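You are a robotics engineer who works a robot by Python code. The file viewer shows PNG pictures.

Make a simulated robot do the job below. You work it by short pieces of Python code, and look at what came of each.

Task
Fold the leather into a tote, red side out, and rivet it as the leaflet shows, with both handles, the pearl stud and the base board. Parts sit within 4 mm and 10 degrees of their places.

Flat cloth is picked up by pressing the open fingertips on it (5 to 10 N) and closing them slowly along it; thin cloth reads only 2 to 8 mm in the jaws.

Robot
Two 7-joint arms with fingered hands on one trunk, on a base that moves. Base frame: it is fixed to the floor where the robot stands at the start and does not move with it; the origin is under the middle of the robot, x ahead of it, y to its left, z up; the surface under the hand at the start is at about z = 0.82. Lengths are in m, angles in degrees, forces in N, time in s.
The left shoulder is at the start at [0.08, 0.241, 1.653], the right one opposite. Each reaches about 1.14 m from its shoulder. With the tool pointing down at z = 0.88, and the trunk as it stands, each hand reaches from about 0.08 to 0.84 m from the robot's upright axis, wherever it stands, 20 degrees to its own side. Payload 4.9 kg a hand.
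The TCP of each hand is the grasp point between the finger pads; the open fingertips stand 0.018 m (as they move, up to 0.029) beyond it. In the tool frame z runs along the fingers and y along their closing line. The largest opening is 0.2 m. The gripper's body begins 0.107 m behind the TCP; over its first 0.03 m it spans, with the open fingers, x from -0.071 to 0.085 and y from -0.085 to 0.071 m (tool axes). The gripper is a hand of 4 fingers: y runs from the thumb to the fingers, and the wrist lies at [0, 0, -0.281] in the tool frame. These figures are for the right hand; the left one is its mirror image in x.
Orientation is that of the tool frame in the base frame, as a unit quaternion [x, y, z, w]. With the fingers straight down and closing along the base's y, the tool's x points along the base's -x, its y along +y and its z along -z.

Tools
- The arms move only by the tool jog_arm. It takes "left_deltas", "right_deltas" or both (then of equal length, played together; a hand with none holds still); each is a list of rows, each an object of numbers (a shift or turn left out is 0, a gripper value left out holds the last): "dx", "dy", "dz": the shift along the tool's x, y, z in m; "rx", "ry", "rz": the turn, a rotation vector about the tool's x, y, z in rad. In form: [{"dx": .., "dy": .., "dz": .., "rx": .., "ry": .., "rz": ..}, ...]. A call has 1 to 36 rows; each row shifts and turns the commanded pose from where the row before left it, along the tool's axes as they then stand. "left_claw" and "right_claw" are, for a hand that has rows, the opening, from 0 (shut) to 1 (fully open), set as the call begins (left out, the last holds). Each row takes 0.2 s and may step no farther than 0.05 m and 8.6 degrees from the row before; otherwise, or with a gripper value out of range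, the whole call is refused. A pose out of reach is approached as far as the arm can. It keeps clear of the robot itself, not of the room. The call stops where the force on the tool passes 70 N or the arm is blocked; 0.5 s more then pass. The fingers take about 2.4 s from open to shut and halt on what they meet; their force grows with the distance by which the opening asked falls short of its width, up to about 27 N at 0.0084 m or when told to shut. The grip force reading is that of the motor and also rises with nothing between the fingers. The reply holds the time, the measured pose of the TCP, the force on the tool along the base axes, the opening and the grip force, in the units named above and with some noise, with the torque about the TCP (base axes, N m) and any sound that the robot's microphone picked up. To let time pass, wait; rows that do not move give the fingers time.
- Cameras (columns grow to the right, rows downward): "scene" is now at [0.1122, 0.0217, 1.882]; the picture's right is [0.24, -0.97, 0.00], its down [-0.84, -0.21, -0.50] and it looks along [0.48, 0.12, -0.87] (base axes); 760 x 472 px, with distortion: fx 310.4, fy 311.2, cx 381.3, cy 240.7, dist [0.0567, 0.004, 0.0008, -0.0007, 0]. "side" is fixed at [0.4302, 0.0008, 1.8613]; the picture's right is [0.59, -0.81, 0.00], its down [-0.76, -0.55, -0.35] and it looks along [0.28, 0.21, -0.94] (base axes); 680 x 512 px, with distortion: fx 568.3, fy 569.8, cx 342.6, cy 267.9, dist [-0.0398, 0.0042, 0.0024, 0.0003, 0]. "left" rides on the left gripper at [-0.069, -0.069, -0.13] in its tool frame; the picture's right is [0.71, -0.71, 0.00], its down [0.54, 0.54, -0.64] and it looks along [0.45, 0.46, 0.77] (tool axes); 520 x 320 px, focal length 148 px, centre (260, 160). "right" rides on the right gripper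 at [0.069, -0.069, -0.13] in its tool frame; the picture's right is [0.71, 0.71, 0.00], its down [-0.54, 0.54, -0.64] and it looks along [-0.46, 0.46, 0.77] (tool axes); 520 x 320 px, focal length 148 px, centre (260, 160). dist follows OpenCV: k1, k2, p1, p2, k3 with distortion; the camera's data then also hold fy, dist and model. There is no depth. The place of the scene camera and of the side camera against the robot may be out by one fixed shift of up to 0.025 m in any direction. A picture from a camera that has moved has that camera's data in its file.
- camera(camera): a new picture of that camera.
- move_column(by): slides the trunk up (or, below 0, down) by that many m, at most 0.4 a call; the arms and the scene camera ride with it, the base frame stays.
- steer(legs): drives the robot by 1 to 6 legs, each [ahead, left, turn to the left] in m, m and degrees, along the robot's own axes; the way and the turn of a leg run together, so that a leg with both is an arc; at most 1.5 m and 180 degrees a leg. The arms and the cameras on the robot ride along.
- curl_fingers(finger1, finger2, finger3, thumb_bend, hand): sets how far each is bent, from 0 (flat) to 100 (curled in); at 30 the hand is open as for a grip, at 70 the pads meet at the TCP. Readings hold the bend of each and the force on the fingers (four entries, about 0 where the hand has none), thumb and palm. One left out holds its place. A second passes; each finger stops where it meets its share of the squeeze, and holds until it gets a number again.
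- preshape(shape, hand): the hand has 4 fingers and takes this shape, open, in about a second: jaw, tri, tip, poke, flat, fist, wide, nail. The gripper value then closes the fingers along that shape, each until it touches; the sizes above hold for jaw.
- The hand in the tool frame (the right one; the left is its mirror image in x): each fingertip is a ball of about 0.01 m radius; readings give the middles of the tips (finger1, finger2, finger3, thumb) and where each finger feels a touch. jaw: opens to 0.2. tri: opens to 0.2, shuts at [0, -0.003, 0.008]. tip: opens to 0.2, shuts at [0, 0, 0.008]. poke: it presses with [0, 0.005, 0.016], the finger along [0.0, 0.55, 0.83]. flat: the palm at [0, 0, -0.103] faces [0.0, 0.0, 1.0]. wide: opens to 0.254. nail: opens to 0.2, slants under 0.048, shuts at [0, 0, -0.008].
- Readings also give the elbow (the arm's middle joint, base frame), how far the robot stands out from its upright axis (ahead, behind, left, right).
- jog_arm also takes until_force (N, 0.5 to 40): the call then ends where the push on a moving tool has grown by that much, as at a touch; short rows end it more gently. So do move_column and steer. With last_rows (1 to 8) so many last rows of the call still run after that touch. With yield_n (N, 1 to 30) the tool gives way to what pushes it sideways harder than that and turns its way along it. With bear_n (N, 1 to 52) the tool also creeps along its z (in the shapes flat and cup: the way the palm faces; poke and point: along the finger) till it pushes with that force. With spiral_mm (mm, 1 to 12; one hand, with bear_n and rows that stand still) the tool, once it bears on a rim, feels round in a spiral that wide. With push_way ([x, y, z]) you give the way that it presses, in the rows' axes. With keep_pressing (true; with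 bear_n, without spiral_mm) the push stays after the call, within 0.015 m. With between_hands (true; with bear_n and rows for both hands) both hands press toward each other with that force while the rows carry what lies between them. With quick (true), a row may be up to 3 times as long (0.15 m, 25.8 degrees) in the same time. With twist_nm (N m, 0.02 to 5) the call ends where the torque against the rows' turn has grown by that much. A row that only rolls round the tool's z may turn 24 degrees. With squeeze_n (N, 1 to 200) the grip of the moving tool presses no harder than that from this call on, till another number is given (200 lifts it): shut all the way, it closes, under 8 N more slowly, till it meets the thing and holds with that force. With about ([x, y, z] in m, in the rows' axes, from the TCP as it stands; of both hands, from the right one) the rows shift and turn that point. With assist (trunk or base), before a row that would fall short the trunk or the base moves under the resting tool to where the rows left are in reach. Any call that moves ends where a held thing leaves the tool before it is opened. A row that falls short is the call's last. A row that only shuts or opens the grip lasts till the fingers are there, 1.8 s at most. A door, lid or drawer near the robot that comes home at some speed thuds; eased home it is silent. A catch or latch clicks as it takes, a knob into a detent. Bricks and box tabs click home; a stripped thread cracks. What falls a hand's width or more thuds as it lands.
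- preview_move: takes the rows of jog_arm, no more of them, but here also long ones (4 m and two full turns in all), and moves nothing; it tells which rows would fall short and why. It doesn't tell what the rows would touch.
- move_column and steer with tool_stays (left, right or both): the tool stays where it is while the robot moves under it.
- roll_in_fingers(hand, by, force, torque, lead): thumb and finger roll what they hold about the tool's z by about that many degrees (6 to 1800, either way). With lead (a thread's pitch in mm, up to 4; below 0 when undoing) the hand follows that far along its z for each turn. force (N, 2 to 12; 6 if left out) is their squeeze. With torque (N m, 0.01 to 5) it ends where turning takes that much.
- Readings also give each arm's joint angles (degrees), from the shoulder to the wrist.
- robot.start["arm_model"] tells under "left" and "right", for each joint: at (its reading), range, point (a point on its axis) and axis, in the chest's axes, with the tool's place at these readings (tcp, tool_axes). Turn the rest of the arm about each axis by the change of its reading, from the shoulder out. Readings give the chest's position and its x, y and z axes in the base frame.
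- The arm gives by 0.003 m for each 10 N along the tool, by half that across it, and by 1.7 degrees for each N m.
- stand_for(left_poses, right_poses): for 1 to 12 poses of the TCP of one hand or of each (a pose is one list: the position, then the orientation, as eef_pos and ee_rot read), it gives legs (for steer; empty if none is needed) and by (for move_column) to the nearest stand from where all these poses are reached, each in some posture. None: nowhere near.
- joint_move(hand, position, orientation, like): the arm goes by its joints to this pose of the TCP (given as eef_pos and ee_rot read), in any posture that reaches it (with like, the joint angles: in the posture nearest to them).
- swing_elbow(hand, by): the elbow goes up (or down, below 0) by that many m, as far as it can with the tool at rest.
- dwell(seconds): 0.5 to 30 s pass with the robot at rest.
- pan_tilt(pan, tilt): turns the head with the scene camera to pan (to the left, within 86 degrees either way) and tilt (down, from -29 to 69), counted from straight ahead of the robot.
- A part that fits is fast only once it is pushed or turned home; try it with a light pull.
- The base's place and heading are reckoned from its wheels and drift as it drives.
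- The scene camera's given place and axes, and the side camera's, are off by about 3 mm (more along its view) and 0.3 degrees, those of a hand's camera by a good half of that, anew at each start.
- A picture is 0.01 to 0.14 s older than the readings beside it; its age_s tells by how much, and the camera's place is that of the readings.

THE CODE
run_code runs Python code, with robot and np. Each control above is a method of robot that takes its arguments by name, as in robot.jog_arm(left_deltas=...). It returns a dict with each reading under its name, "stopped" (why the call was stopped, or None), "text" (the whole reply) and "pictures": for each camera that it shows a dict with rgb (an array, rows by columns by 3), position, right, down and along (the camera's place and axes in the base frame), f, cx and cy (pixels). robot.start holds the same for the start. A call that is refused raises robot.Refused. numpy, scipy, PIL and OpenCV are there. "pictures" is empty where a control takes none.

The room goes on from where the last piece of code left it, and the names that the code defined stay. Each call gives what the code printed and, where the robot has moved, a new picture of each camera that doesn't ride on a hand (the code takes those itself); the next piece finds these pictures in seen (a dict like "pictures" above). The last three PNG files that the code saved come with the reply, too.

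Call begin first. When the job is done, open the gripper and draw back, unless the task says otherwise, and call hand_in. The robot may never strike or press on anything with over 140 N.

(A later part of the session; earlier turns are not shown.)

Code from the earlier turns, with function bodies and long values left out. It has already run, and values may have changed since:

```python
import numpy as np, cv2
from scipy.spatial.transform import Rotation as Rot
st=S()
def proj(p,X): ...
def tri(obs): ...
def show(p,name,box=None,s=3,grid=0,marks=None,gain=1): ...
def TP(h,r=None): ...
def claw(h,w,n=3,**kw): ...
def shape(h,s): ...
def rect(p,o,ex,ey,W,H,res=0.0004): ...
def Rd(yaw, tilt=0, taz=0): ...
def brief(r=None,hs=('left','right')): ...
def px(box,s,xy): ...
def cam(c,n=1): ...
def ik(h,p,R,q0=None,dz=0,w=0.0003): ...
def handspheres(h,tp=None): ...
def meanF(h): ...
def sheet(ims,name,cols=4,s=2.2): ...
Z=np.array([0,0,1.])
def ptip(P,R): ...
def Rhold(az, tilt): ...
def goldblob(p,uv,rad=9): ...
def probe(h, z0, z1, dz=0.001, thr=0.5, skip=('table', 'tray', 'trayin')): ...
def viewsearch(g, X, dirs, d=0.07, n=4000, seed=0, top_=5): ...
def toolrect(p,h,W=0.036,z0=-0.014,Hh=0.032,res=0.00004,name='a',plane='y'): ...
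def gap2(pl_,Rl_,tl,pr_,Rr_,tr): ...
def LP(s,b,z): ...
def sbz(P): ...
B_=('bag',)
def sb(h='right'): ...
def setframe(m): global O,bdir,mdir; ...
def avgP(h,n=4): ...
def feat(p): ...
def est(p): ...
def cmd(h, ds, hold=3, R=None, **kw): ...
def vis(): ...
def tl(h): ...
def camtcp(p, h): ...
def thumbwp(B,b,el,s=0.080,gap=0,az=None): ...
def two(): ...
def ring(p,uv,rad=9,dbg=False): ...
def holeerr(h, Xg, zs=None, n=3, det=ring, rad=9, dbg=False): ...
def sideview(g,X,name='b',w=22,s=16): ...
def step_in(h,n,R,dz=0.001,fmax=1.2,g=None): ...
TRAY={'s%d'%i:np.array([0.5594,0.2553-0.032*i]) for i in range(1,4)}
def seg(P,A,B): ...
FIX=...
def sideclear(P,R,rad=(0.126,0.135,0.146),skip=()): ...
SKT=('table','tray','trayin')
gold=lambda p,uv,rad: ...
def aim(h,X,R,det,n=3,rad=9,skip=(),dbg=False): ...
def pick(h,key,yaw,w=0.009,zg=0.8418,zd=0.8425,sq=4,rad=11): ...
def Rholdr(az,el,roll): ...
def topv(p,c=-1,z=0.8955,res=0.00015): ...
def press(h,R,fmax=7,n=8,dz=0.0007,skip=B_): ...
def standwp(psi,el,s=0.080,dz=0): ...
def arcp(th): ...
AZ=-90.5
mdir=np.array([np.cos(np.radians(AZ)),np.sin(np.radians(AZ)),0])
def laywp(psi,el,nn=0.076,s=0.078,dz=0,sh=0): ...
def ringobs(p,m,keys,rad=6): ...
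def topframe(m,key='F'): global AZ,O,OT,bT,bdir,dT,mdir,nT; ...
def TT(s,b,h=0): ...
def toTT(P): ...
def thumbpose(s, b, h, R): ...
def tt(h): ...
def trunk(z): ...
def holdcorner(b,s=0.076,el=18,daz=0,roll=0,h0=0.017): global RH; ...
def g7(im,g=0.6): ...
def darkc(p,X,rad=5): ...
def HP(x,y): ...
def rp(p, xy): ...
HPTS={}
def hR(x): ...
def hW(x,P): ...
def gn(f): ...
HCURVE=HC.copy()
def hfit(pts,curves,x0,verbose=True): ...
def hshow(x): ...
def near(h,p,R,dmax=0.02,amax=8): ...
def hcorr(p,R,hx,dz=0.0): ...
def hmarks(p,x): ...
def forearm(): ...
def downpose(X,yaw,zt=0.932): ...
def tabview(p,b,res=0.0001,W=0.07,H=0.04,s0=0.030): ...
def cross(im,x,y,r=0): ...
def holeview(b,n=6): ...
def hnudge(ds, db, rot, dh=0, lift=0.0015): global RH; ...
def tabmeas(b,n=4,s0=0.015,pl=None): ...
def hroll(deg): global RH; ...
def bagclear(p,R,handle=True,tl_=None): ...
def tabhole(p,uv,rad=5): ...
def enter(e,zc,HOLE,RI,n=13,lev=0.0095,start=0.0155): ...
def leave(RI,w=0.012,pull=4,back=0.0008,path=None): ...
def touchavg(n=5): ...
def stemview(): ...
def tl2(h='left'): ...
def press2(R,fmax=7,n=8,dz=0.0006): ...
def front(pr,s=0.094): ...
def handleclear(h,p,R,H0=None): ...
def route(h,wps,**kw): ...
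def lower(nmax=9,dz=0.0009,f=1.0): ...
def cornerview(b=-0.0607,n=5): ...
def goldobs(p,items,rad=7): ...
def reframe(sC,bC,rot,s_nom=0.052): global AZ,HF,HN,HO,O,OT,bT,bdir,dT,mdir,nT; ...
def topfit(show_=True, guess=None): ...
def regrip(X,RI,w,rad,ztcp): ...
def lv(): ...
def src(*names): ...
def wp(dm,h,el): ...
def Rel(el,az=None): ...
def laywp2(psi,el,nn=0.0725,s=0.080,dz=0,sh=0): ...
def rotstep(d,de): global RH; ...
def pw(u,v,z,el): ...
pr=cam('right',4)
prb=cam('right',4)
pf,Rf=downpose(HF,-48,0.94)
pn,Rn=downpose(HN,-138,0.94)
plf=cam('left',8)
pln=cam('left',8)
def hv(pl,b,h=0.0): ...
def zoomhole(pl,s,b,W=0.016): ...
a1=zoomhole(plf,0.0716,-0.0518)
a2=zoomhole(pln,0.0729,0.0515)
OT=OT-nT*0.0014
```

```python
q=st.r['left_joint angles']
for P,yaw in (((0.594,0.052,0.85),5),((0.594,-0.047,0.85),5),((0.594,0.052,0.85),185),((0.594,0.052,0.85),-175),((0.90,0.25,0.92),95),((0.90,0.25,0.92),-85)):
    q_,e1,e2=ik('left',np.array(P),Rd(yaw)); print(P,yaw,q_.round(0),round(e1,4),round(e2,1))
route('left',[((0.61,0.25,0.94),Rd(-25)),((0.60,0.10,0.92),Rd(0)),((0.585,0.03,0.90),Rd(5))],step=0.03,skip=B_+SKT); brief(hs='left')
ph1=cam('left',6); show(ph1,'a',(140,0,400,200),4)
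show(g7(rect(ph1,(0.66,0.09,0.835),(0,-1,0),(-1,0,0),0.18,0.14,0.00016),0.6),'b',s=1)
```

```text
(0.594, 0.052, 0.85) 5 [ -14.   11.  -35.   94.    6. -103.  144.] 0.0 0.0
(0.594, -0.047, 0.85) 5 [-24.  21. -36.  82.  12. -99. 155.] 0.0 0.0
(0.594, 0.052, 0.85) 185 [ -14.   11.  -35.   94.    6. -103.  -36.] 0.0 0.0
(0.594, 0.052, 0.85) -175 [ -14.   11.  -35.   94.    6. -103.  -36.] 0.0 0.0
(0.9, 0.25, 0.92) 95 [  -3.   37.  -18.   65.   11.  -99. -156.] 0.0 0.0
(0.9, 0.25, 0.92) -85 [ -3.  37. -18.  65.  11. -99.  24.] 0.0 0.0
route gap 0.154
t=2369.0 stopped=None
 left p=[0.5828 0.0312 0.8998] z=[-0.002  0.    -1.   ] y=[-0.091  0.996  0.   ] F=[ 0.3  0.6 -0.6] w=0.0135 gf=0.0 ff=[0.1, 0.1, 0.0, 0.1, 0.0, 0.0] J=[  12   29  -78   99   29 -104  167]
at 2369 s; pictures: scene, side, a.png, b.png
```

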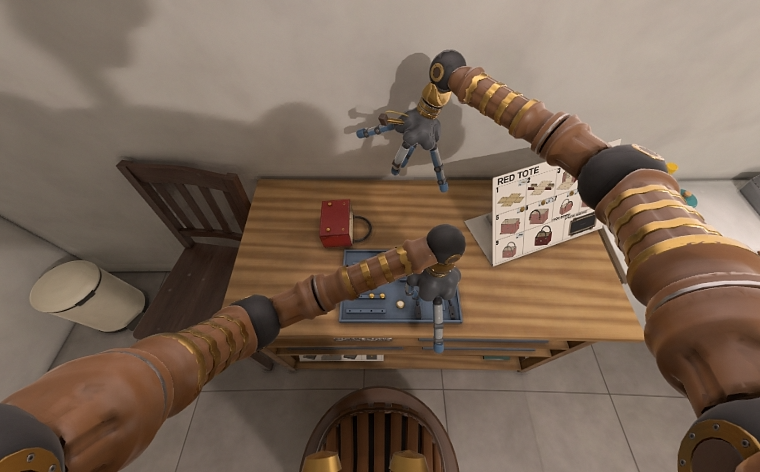

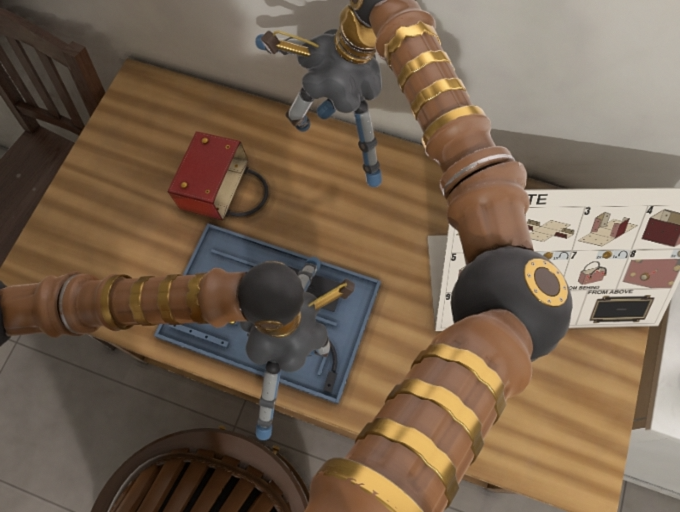

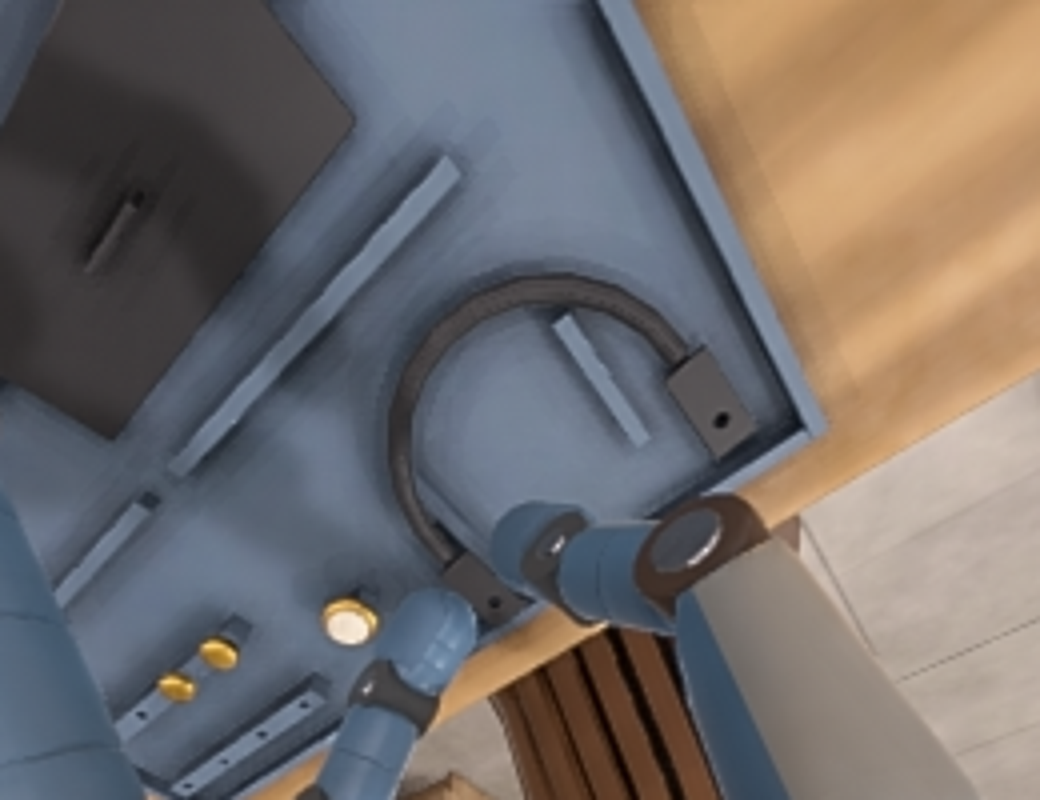

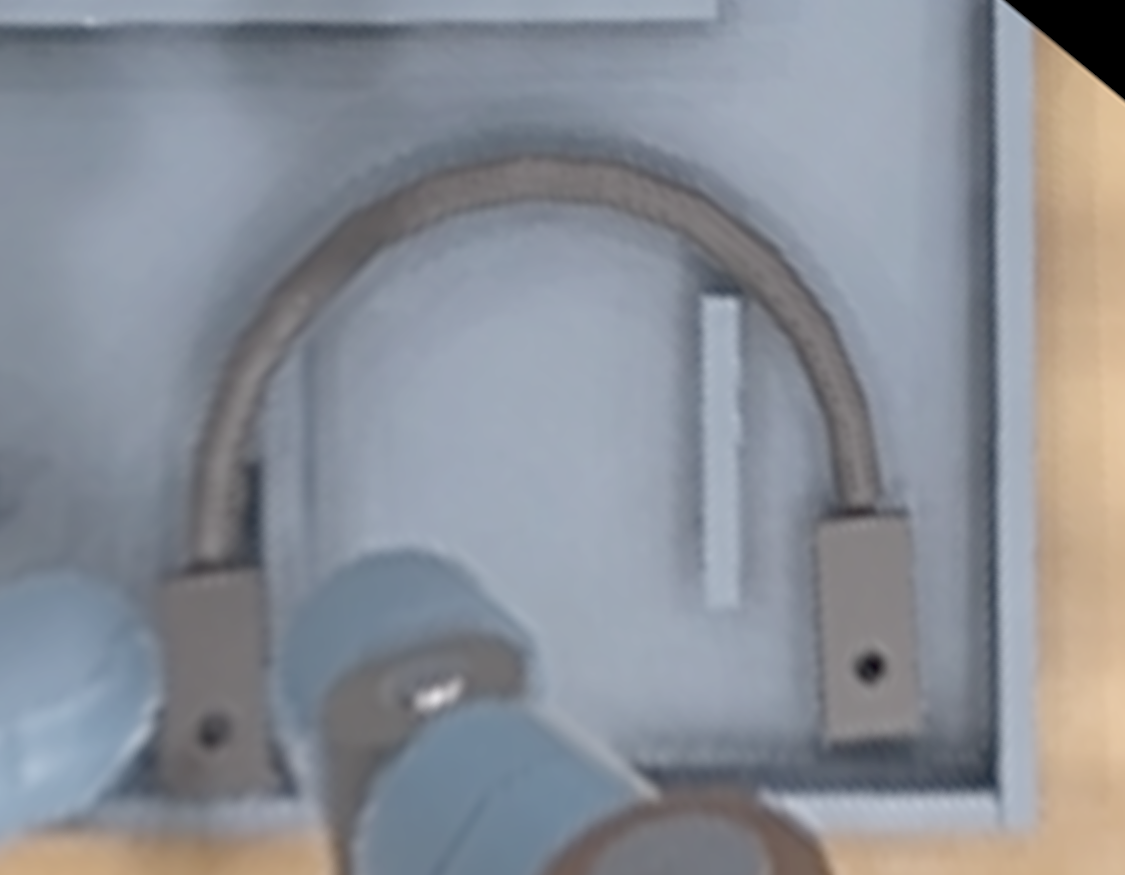

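```python
print(FIX['rails'])
route('left',[((0.60,0.04,0.90),Rd(-20)),((0.635,0.025,0.885),Rd(-47))],step=0.03,skip=B_+SKT); brief(hs='left')
ph2=cam('left',6); b2=(140,0,400,220); show(ph2,'a',b2,4)
show(g7(rect(ph2,(0.66,0.09,0.835),(0,-1,0),(-1,0,0),0.18,0.14,0.00016),0.6),'b',s=1)
```

```text
[((0.559, 0.147), (0.559, 0.267)), ((0.603, 0.147), (0.603, 0.267)), ((0.667, 0.125), (0.667, 0.258)), ((0.72, 0.125), (0.72, 0.258))]
route gap 0.143
t=2371.2 stopped=None
 left p=[0.6364 0.023  0.8869] z=[-0.003  0.007 -1.   ] y=[0.733 0.68  0.002] F=[ 0.5 -0.1  0.7] w=0.0135 gf=0.0 ff=[0.1, 0.0, 0.0, 0.1, 0.1, 0.0] J=[ 10  42 -86  90  42 -93 120]
at 2371 s; pictures: scene, side, a.png, b.png
```

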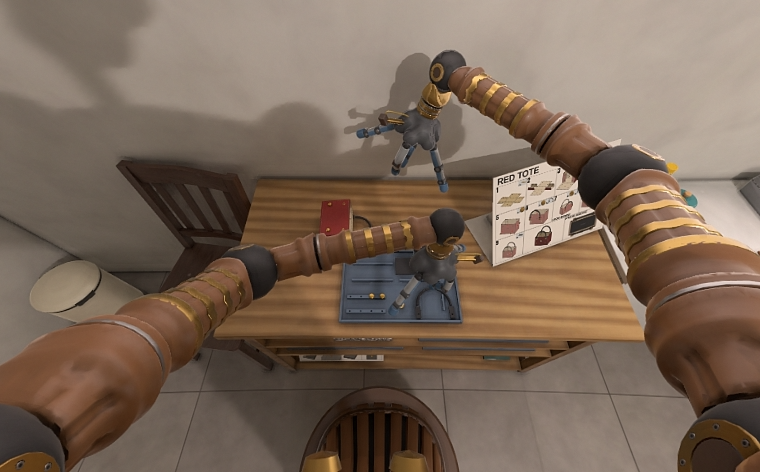

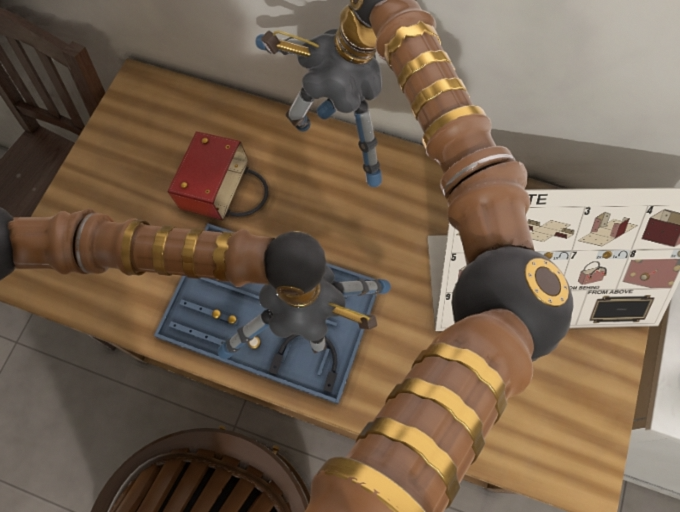

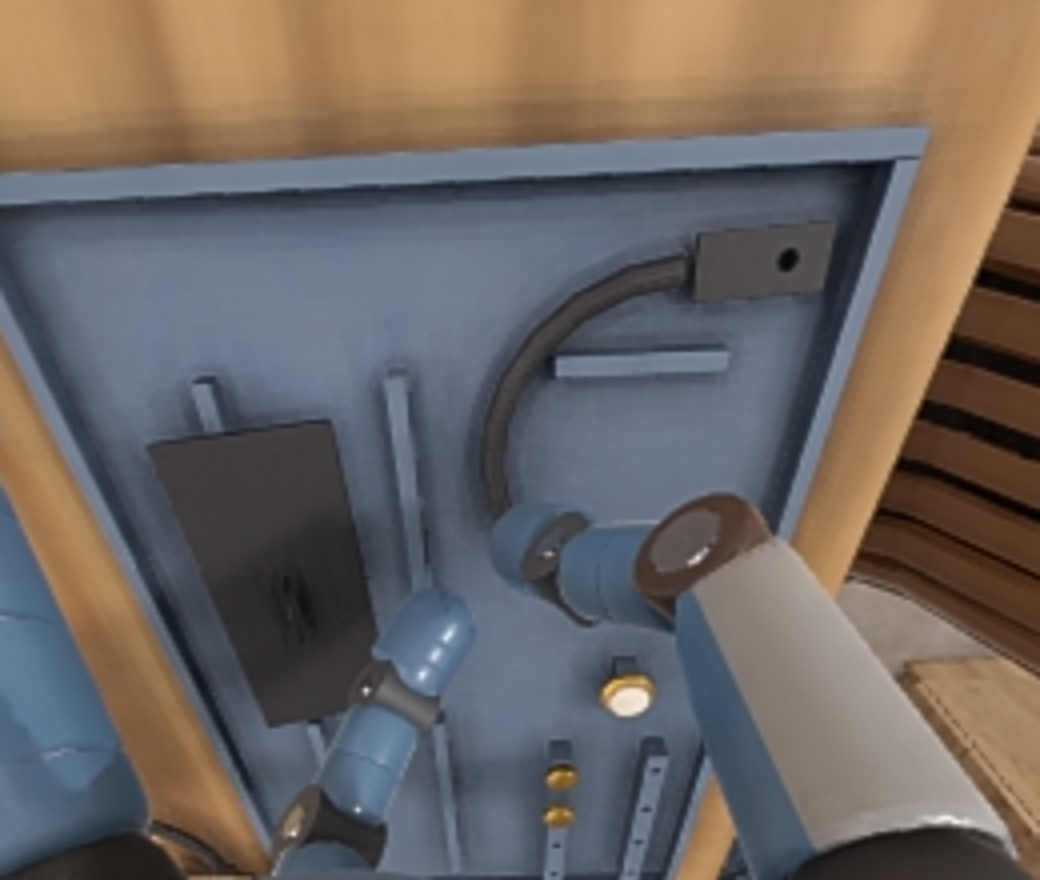

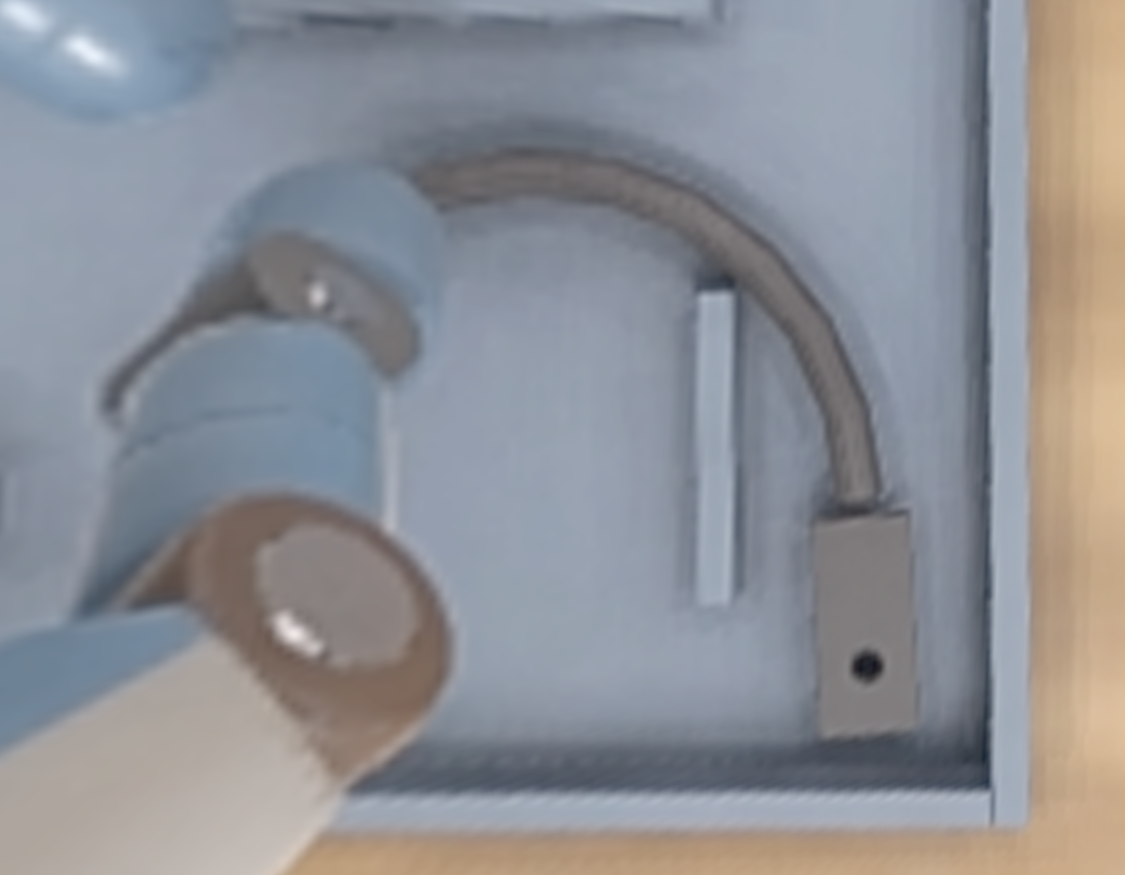

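```python
b1=(140,0,400,200)
P1=lambda xy: px(b1,4,xy); P2=lambda xy: px(b2,4,xy)
pts=[(ph1,'n',P1((722,420))),(ph1,'f',P1((494,603))),(ph1,'nbo',P1((706,347))),(ph1,'nbi',P1((667,376))),(ph1,'neo',P1((756,430))),(ph1,'nei',P1((717,460))),(ph1,'fbo',P1((441,572))),(ph1,'fbi',P1((465,550))),
     (ph2,'n',P2((788,260))),(ph2,'nbo',P2((697,234))),(ph2,'nbi',P2((695,302))),(ph2,'neo',P2((837,222))),(ph2,'nei',P2((823,291)))]
cur=[(ph1,[P1(q) for q in ((660,338),(610,302),(550,288),(490,300),(440,338),(408,392),(400,450),(412,505),(436,543))]),(ph2,[P2(q) for q in ((660,272),(600,293),(550,333),(510,385),(493,440),(495,490))])]
Rw=Rot.from_matrix(np.c_[dT,np.cross(nT,dT),nT]); x0=np.r_[0.551,0.002,0.836,(Rot.from_euler('z',4,degrees=True)*Rw.inv()).as_rotvec()]
h2x=hfit(pts,cur,x0)
for k in ('n','f'): print(k,hW(h2x,HPTS[k])[0].round(4))
def arcp(x,phi): f=np.radians(phi); return hW(x,(0.0307+0.0507*np.cos(f),0.0507*np.sin(f),0))[0]
for ph in (-40,0,30,40,45,60,80): print(ph,arcp(h2x,ph).round(4))
print(hR(h2x).as_euler('zyx',degrees=True)); print(np.round(tt('left'),4))
show(ph1,'a',b1,4,marks=hmarks(ph1,h2x))
```

```text
res [-0.6  0.3  0.2 -0.9 -0.6 -0.4 -1.7  1.7  0.3 -0.3 -0.5  0.2 -0.8  0.4  0.7 -0.5  0.1 -0.1  0.4 -0.3 -0.9  0.2  0.8 -0.9  0.3 -0.1  0.6  0.9  0.2 -0.5 -0.1
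  0.4  1.   0.9  0.4 -0.2  0.1  0.5 -0.3 -0.7 -0.8]
n [ 0.553  -0.0487  0.834 ]
f [0.5476 0.0524 0.8407]
-40 [ 0.6214 -0.0267  0.8324]
0 [0.6315 0.0064 0.834 ]
30 [0.6234 0.0313 0.836 ]
40 [0.618  0.0382 0.8367]
45 [0.6148 0.0413 0.837 ]
60 [0.6039 0.0487 0.838 ]
80 [0.5871 0.0538 0.8391]
[3.0582 2.5527 3.6442]
[[-0.1458 -0.0001 -0.013 ]
 [-0.0002  0.0157  0.0078]
 [ 0.1459 -0.0007 -0.0129]
 [ 0.0005 -0.017   0.008 ]]
at 2371 s; pictures: a.png
```

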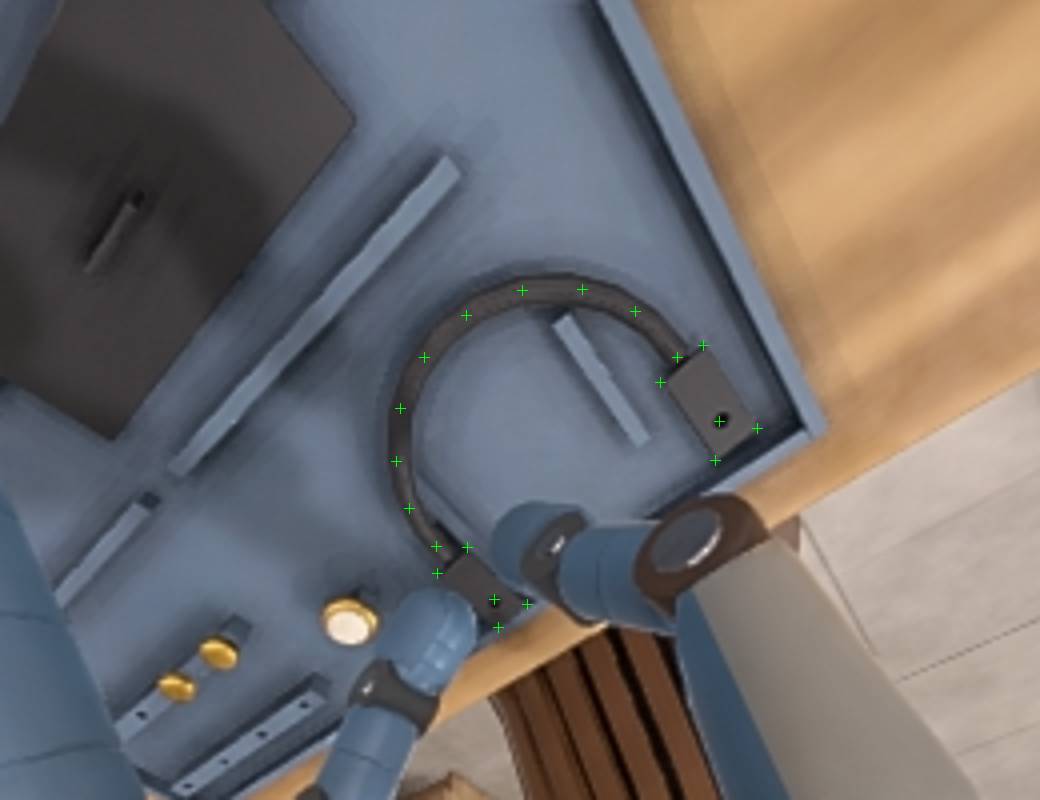

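```python
def hgap(pl_,Rl_,pr_,Rr_,tl_=None,tr_=None):
    P,r=handspheres('left',tl_); Q,s=handspheres('right',tr_); Pw=Rl_.apply(P)+pl_; Qw=Rr_.apply(Q)+pr_
    D=np.linalg.norm(Pw[:,None]-Qw[None],axis=2)-np.array(r)[:,None]-np.array(s)[None]; i,j=np.unravel_index(D.argmin(),D.shape)
    return round(float(D.min()),4),P[i].round(3).tolist(),Q[j].round(3).tolist()
TLS=np.array([[-0.123,0,0.002],[0,0.012,0.008],[0.123,0,0.002],[0,-0.012,0.008]]); TRS=TLS*[-1,1,1]
hN=np.r_[TT(0.0757,0,0.002),0,0,0]
for phi in (40,45,50):
  for pr_ in (0,-10):
    yaw=phi-90+AZ; RL=Rd(yaw); pL=ptip(arcp(hN,phi),RL)
    for el in (20,25):
        RR=Rhold(AZ+3+pr_*0.5,el); pR=ptip(arcp(hN,pr_),RR)
        print(phi,pr_,el,hgap(pL,RL,pR,RR,TLS),hgap(pL,RL,pR,RR,TLS,TRS)[0],[hgap(pL,RL,pR+mdir*d,RR,TLS)[0] for d in (0.02,0.04,0.06)],[hgap(pL+Z*d,RL,pR,RR,TLS,TRS)[0] for d in (0.02,0.04,0.07)])
```

```text
40 0 20 (0.0068, [-0.074, 0.0, -0.084], [0.0, -0.059, -0.048]) 0.0046 [0.0109, 0.0166, 0.0215] [0.0024, 0.0055, 0.0264]
40 0 25 (0.0066, [-0.074, 0.0, -0.084], [0.0, -0.059, -0.048]) 0.0042 [0.0067, 0.0151, 0.0201] [0.0005, -0.0002, 0.0199]
40 -10 20 (-0.0018, [-0.074, 0.0, -0.084], [0.0, -0.059, -0.048]) 0.0048 [0.0031, 0.0067, 0.0141] [0.0068, 0.0095, 0.0258]
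40 -10 25 (-0.0016, [-0.074, 0.0, -0.084], [0.0, -0.058, -0.079]) 0.0008 [-0.0018, 0.0053, 0.0128] [0.0037, 0.0054, 0.0201]
45 0 20 (0.001, [-0.074, 0.0, -0.084], [0.0, -0.059, -0.048]) 0.007 [0.0047, 0.0076, 0.0135] [0.0037, 0.0066, 0.0283]
45 0 25 (0.0014, [-0.074, 0.0, -0.084], [0.0, -0.059, -0.048]) 0.0037 [0.0, 0.0062, 0.0121] [0.003, 0.002, 0.021]
45 -10 20 (-0.0053, [-0.074, 0.0, -0.084], [0.0, -0.059, -0.048]) -0.0009 [-0.0033, -0.0022, 0.0068] [-0.0015, 0.0054, 0.0163]
45 -10 25 (-0.0068, [-0.074, 0.0, -0.084], [0.0, -0.058, -0.079]) -0.004 [-0.0067, -0.0036, 0.0055] [-0.0054, 0.0033, 0.0125]
50 0 20 (-0.0037, [-0.074, 0.0, -0.084], [0.0, -0.059, -0.048]) 0.0024 [-0.0007, -0.0013, 0.0062] [0.0023, 0.0096, 0.0203]
50 0 25 (-0.0044, [-0.074, 0.0, -0.084], [0.0, -0.058, -0.079]) -0.0019 [-0.0055, -0.0027, 0.0049] [-0.0011, 0.0063, 0.0148]
50 -10 20 (-0.0062, [-0.074, 0.0, -0.084], [0.0, -0.059, -0.048]) -0.0052 [-0.0105, -0.0108, -0.0027] [-0.0089, -0.0038, 0.006]
50 -10 25 (-0.0087, [-0.074, 0.0, -0.084], [0.0, -0.058, -0.079]) -0.0057 [-0.0086, -0.0122, -0.0022] [-0.0143, -0.0045, 0.0019]
at 2371 s; pictures: none, as the robot has not moved
```

```python
def bagdist(h,p,R,tp=None):
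    C,r=handspheres(h,tp); W=p+R.apply(C); q=np.c_[(W-OT)@dT,(W-OT)@bT,(W-OT)@nT]
    D=np.linalg.norm(np.maximum(np.abs(q-[0.046,0,-0.037])-[0.049,0.074,0.038],0),axis=1)-np.array(r); i=D.argmin(); return round(float(D[i]),4),C[i].round(3).tolist()
RL=Rd(-52); print(bagdist('left',np.array([0.7197,0.229,0.853]),RL),bagdist('left',np.array([0.7197,0.229,0.875]),RL),bagdist('left',np.array([0.688,0.148,0.85]),Rd(5)))
RL=Rd(-49); A=arcp(h2x,38); print(A)
route('left',[(A+Z*0.030,RL)],step=0.01,skip=B_+SKT); print(TP('left')[0])
p,_=TP('left'); cmd('left',[np.r_[(A-p)[:2],0.854-p[2]]/2]*2,R=RL,skip=B_+SKT); tl2()
ims=[cam('left',3)['rgb'][90:210,200:320]]
for i in range(8):
    cmd('left',[(0,0,-0.0013)],R=RL,hold=4,skip=B_+SKT); tl2()
    if meanF('left')[2]>0.9 or max(st.r['left_finger forces'])>0.6 or TP('left')[0][2]<0.8445: break
ims.append(cam('left',3)['rgb'][90:210,200:320]); sheet(ims,'a',cols=2,s=5)
```

```text
(0.0063, [0.0, 0.054, -0.048]) (0.0133, [0.0, 0.054, -0.048]) (0.0923, [-0.14, 0.0, -0.026])
[0.6191 0.0369 0.8365]
route gap 0.160
[0.6203 0.0379 0.8641]
z 0.8546 [0.6181 0.0375] F [ 0.1 -0.1 -0.3] [0.0, 0.0, 0.0, 0.0, 0.1, 0.0] w 0.0135
z 0.8539 [0.6182 0.0366] F [-0.1 -0.   0.1] [0.0, 0.0, 0.0, 0.0, 0.0, 0.0] w 0.0135
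z 0.8530 [0.618  0.0363] F [-0.2 -0.2 -0. ] [0.1, 0.1, 0.0, 0.0, 0.1, 0.0] w 0.0135
z 0.8515 [0.6176 0.0358] F [ 0.2  0.  -0.1] [0.0, 0.0, 0.1, 0.0, 0.0, 0.1] w 0.0135
z 0.8502 [0.6188 0.0362] F [ 0.2 -0.4 -0.1] [0.0, 0.0, 0.0, 0.0, 0.0, 0.0] w 0.0135
z 0.8493 [0.6175 0.0364] F [ 0.1  0.  -0.2] [0.0, 0.1, 0.0, 0.1, 0.0, 0.1] w 0.0135
z 0.8475 [0.6189 0.0357] F [0.1 0.3 0.1] [0.1, 0.0, 0.0, 0.0, 0.0, 0.0] w 0.0135
z 0.8451 [0.6193 0.0365] F [0.1 0.3 0.1] [0.1, 0.0, 0.0, 0.1, 0.0, 0.0] w 0.0135
z 0.8450 [0.6192 0.0362] F [-0.7 -0.2  2.6] [0.1, 0.3, 0.0, 0.0, 2.5, 0.0] w 0.0135
at 2382 s; pictures: scene, side, a.png
```

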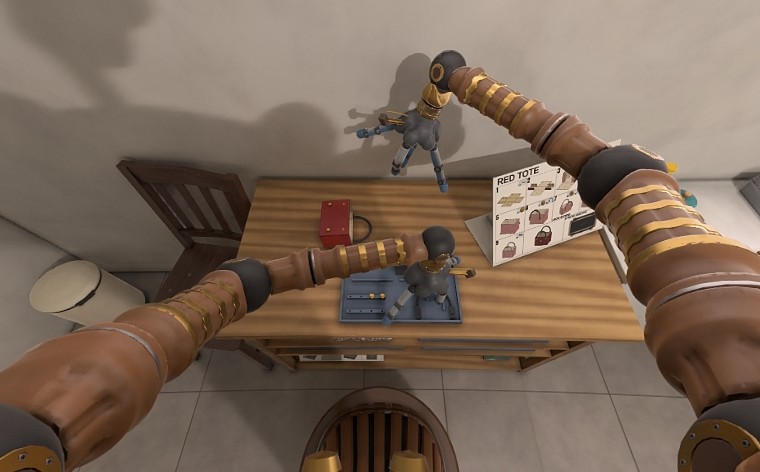

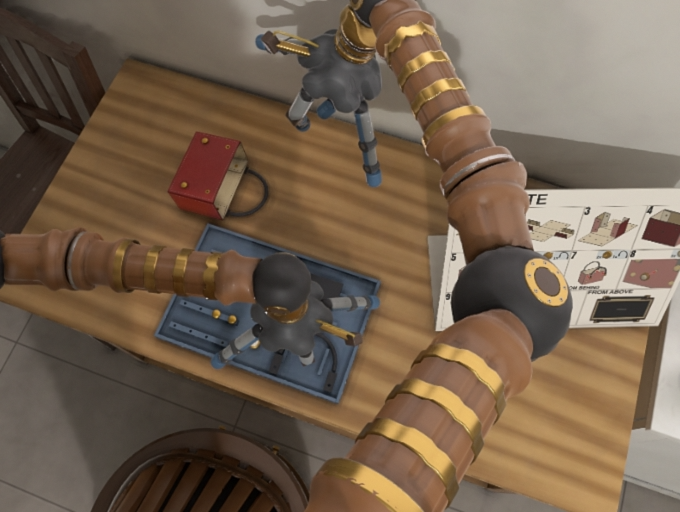

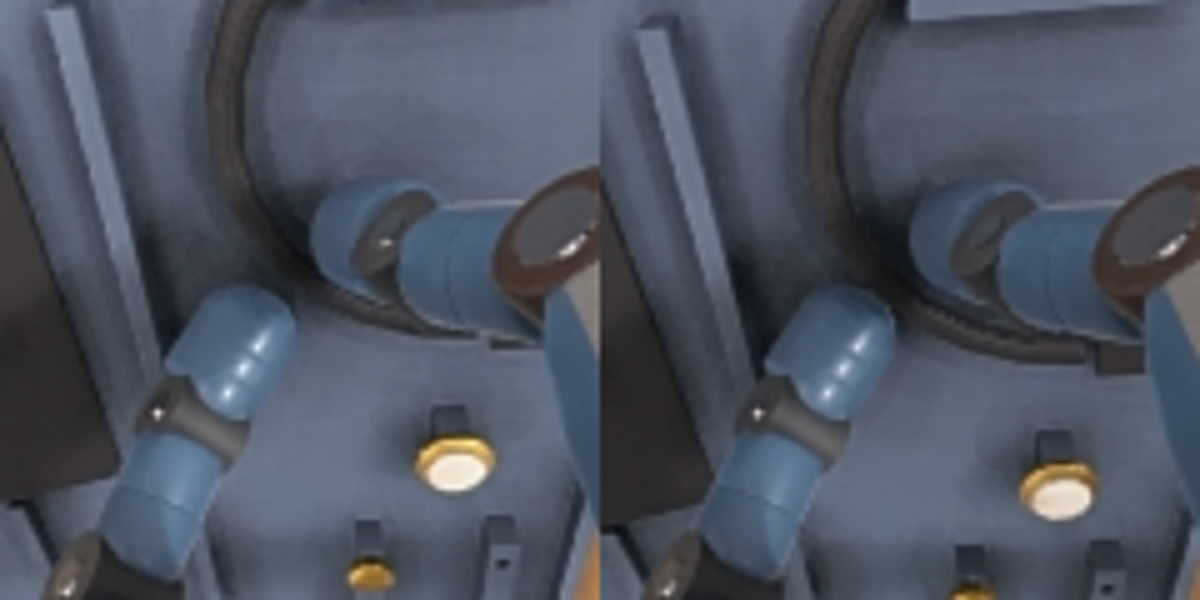

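```python
cmd('left',[(0.0004,0.0005,0.0012)],R=RL,hold=4,skip=B_+SKT); tl2()
claw('left',0,n=8,squeeze_n=5,skip=B_+SKT); tl2(); tl('left'); print(np.round(tt('left'),4))
cmd('left',[(0,0,0.003)]*4+[(0,0,0.008)]*3,R=RL,hold=4,skip=B_+SKT); tl('left')
ph=cam('left',4); show(ph,'a',b2,4); FIX.pop('h2')
```

```text
z 0.8452 [0.6192 0.0363] F [-0.   0.   0.7] [0.0, 0.0, 0.1, 0.0, 0.2, 0.0] w 0.0135
z 0.8455 [0.6193 0.0365] F [-0.   0.1  0.7] [0.1, 5.6, 0.9, 0.1, 5.5, 0.1] w 0.0027
z 0.8455 [0.6193 0.0365] F [-0.   0.1  0.7] ff 5.6 5.5 w 0.0027 touch [-0.0005, 0.0036, 0.0092] [-0.0007, -0.0045, 0.0078]
[[-0.1224 -0.0001  0.0024]
 [ 0.0008  0.0121  0.0079]
 [ 0.1231  0.0003  0.0025]
 [-0.0005 -0.0117  0.0073]]
z 0.8805 [0.6185 0.0361] F [-0.1 -0.   0.2] ff 5.5 5.5 w 0.0027 touch [0.0002, 0.004, 0.0096] [0.0003, -0.0048, 0.0082]
at 2388 s; pictures: scene, side, a.png
```

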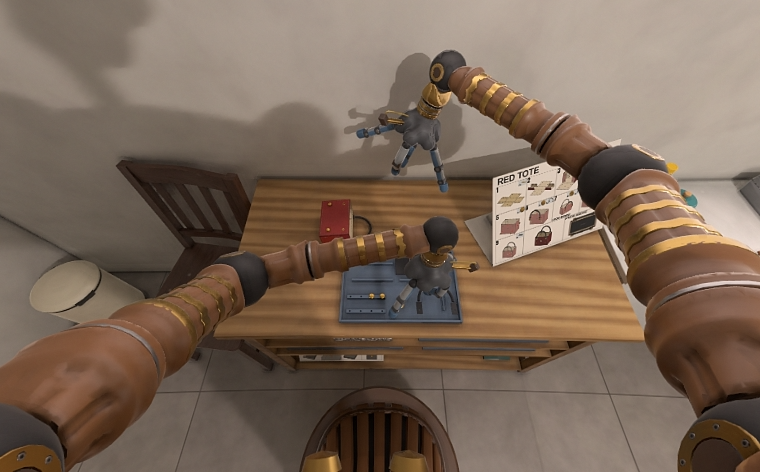

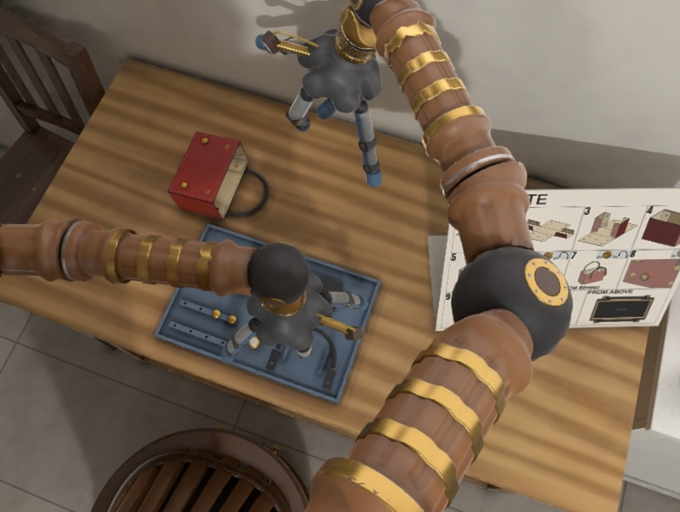

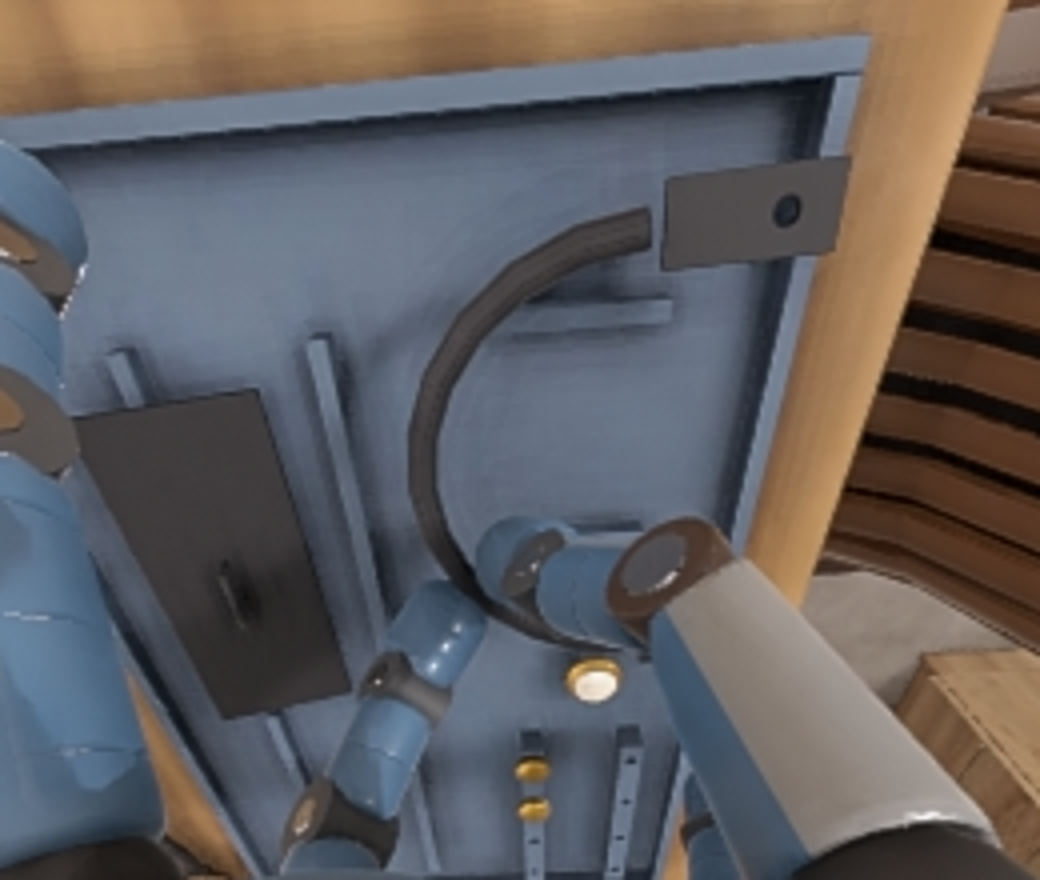

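```python
ps_=cam('side',3); show(ps_,'b',(250,310,370,410),8,grid=0)
pts=[(ph,'n',P2((787,210))),(ph,'nbo',P2((667,179))),(ph,'nbi',P2((662,269))),(ph,'neo',P2((852,157))),(ph,'nei',P2((834,250)))]
cur=[(ph,[P2(q) for q in ((630,230),(570,250),(515,283),(468,330),(435,392),(421,465),(430,530),(462,578),(520,622),(570,642))])]
x0=h2x+[0,0,0.035,0,0,0]; hx=hfit(pts,cur,x0)
for k in ('n','f'): print(k,hW(hx,HPTS[k])[0].round(4))
print(arcp(hx,38).round(4),TP('left')[0]+RL.apply([0,0,0.008]),hR(hx).as_euler('zyx',degrees=True))
show(ps_,'b',(250,310,370,410),8,marks=hmarks(ps_,hx))
```

```text
res [-0.3  0.4  0.2 -0.4  0.1  0.9 -0.  -0.9 -0.1  0.5 -0.3  0.5  0.4  0.1  0.  -0.3 -0.9  0.2  0.7 -0.3]
n [ 0.5514 -0.0483  0.8682]
f [0.5473 0.0524 0.8797]
[0.6187 0.0359 0.8781] [0.6185 0.0361 0.8725] [ 2.3466 -0.2784  6.5046]
at 2388 s; pictures: b.png
```

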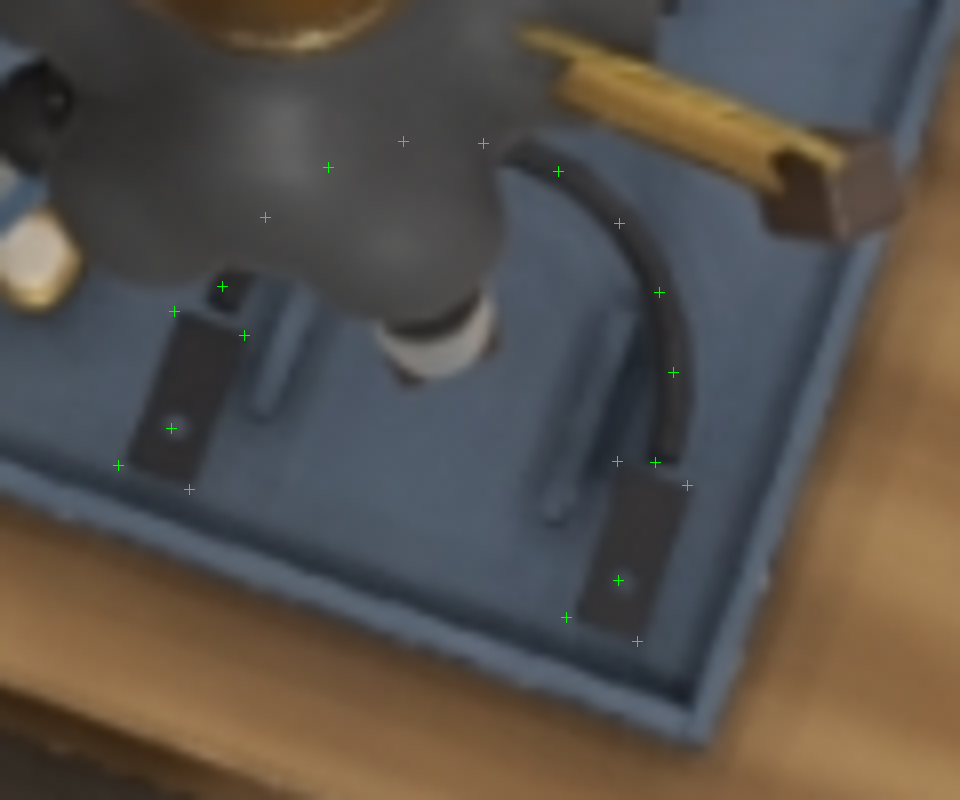

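```python
RL=Rd(-51.3)
route('left',[((0.63,0.08,0.888),RL),((0.70,0.20,0.888),RL),((0.7185,0.227,0.878),RL),((0.7185,0.227,0.864),RL)],step=0.015,skip=B_+SKT); tl2()
print(bagdist('left',*TP('left')))
ph=cam('left',4); show(ph,'a',b2,4); ps_=cam('side',3); show(ps_,'b',(150,200,310,340),6)
```

```text
route gap 0.138
z 0.8655 [0.7193 0.2282] F [ 0.1  0.2 -0.2] [0.0, 5.4, 0.0, 0.0, 5.5, 0.0] w 0.0027
(0.012, [0.0, 0.05, -0.048])
at 2393 s; pictures: scene, side, a.png, b.png
```

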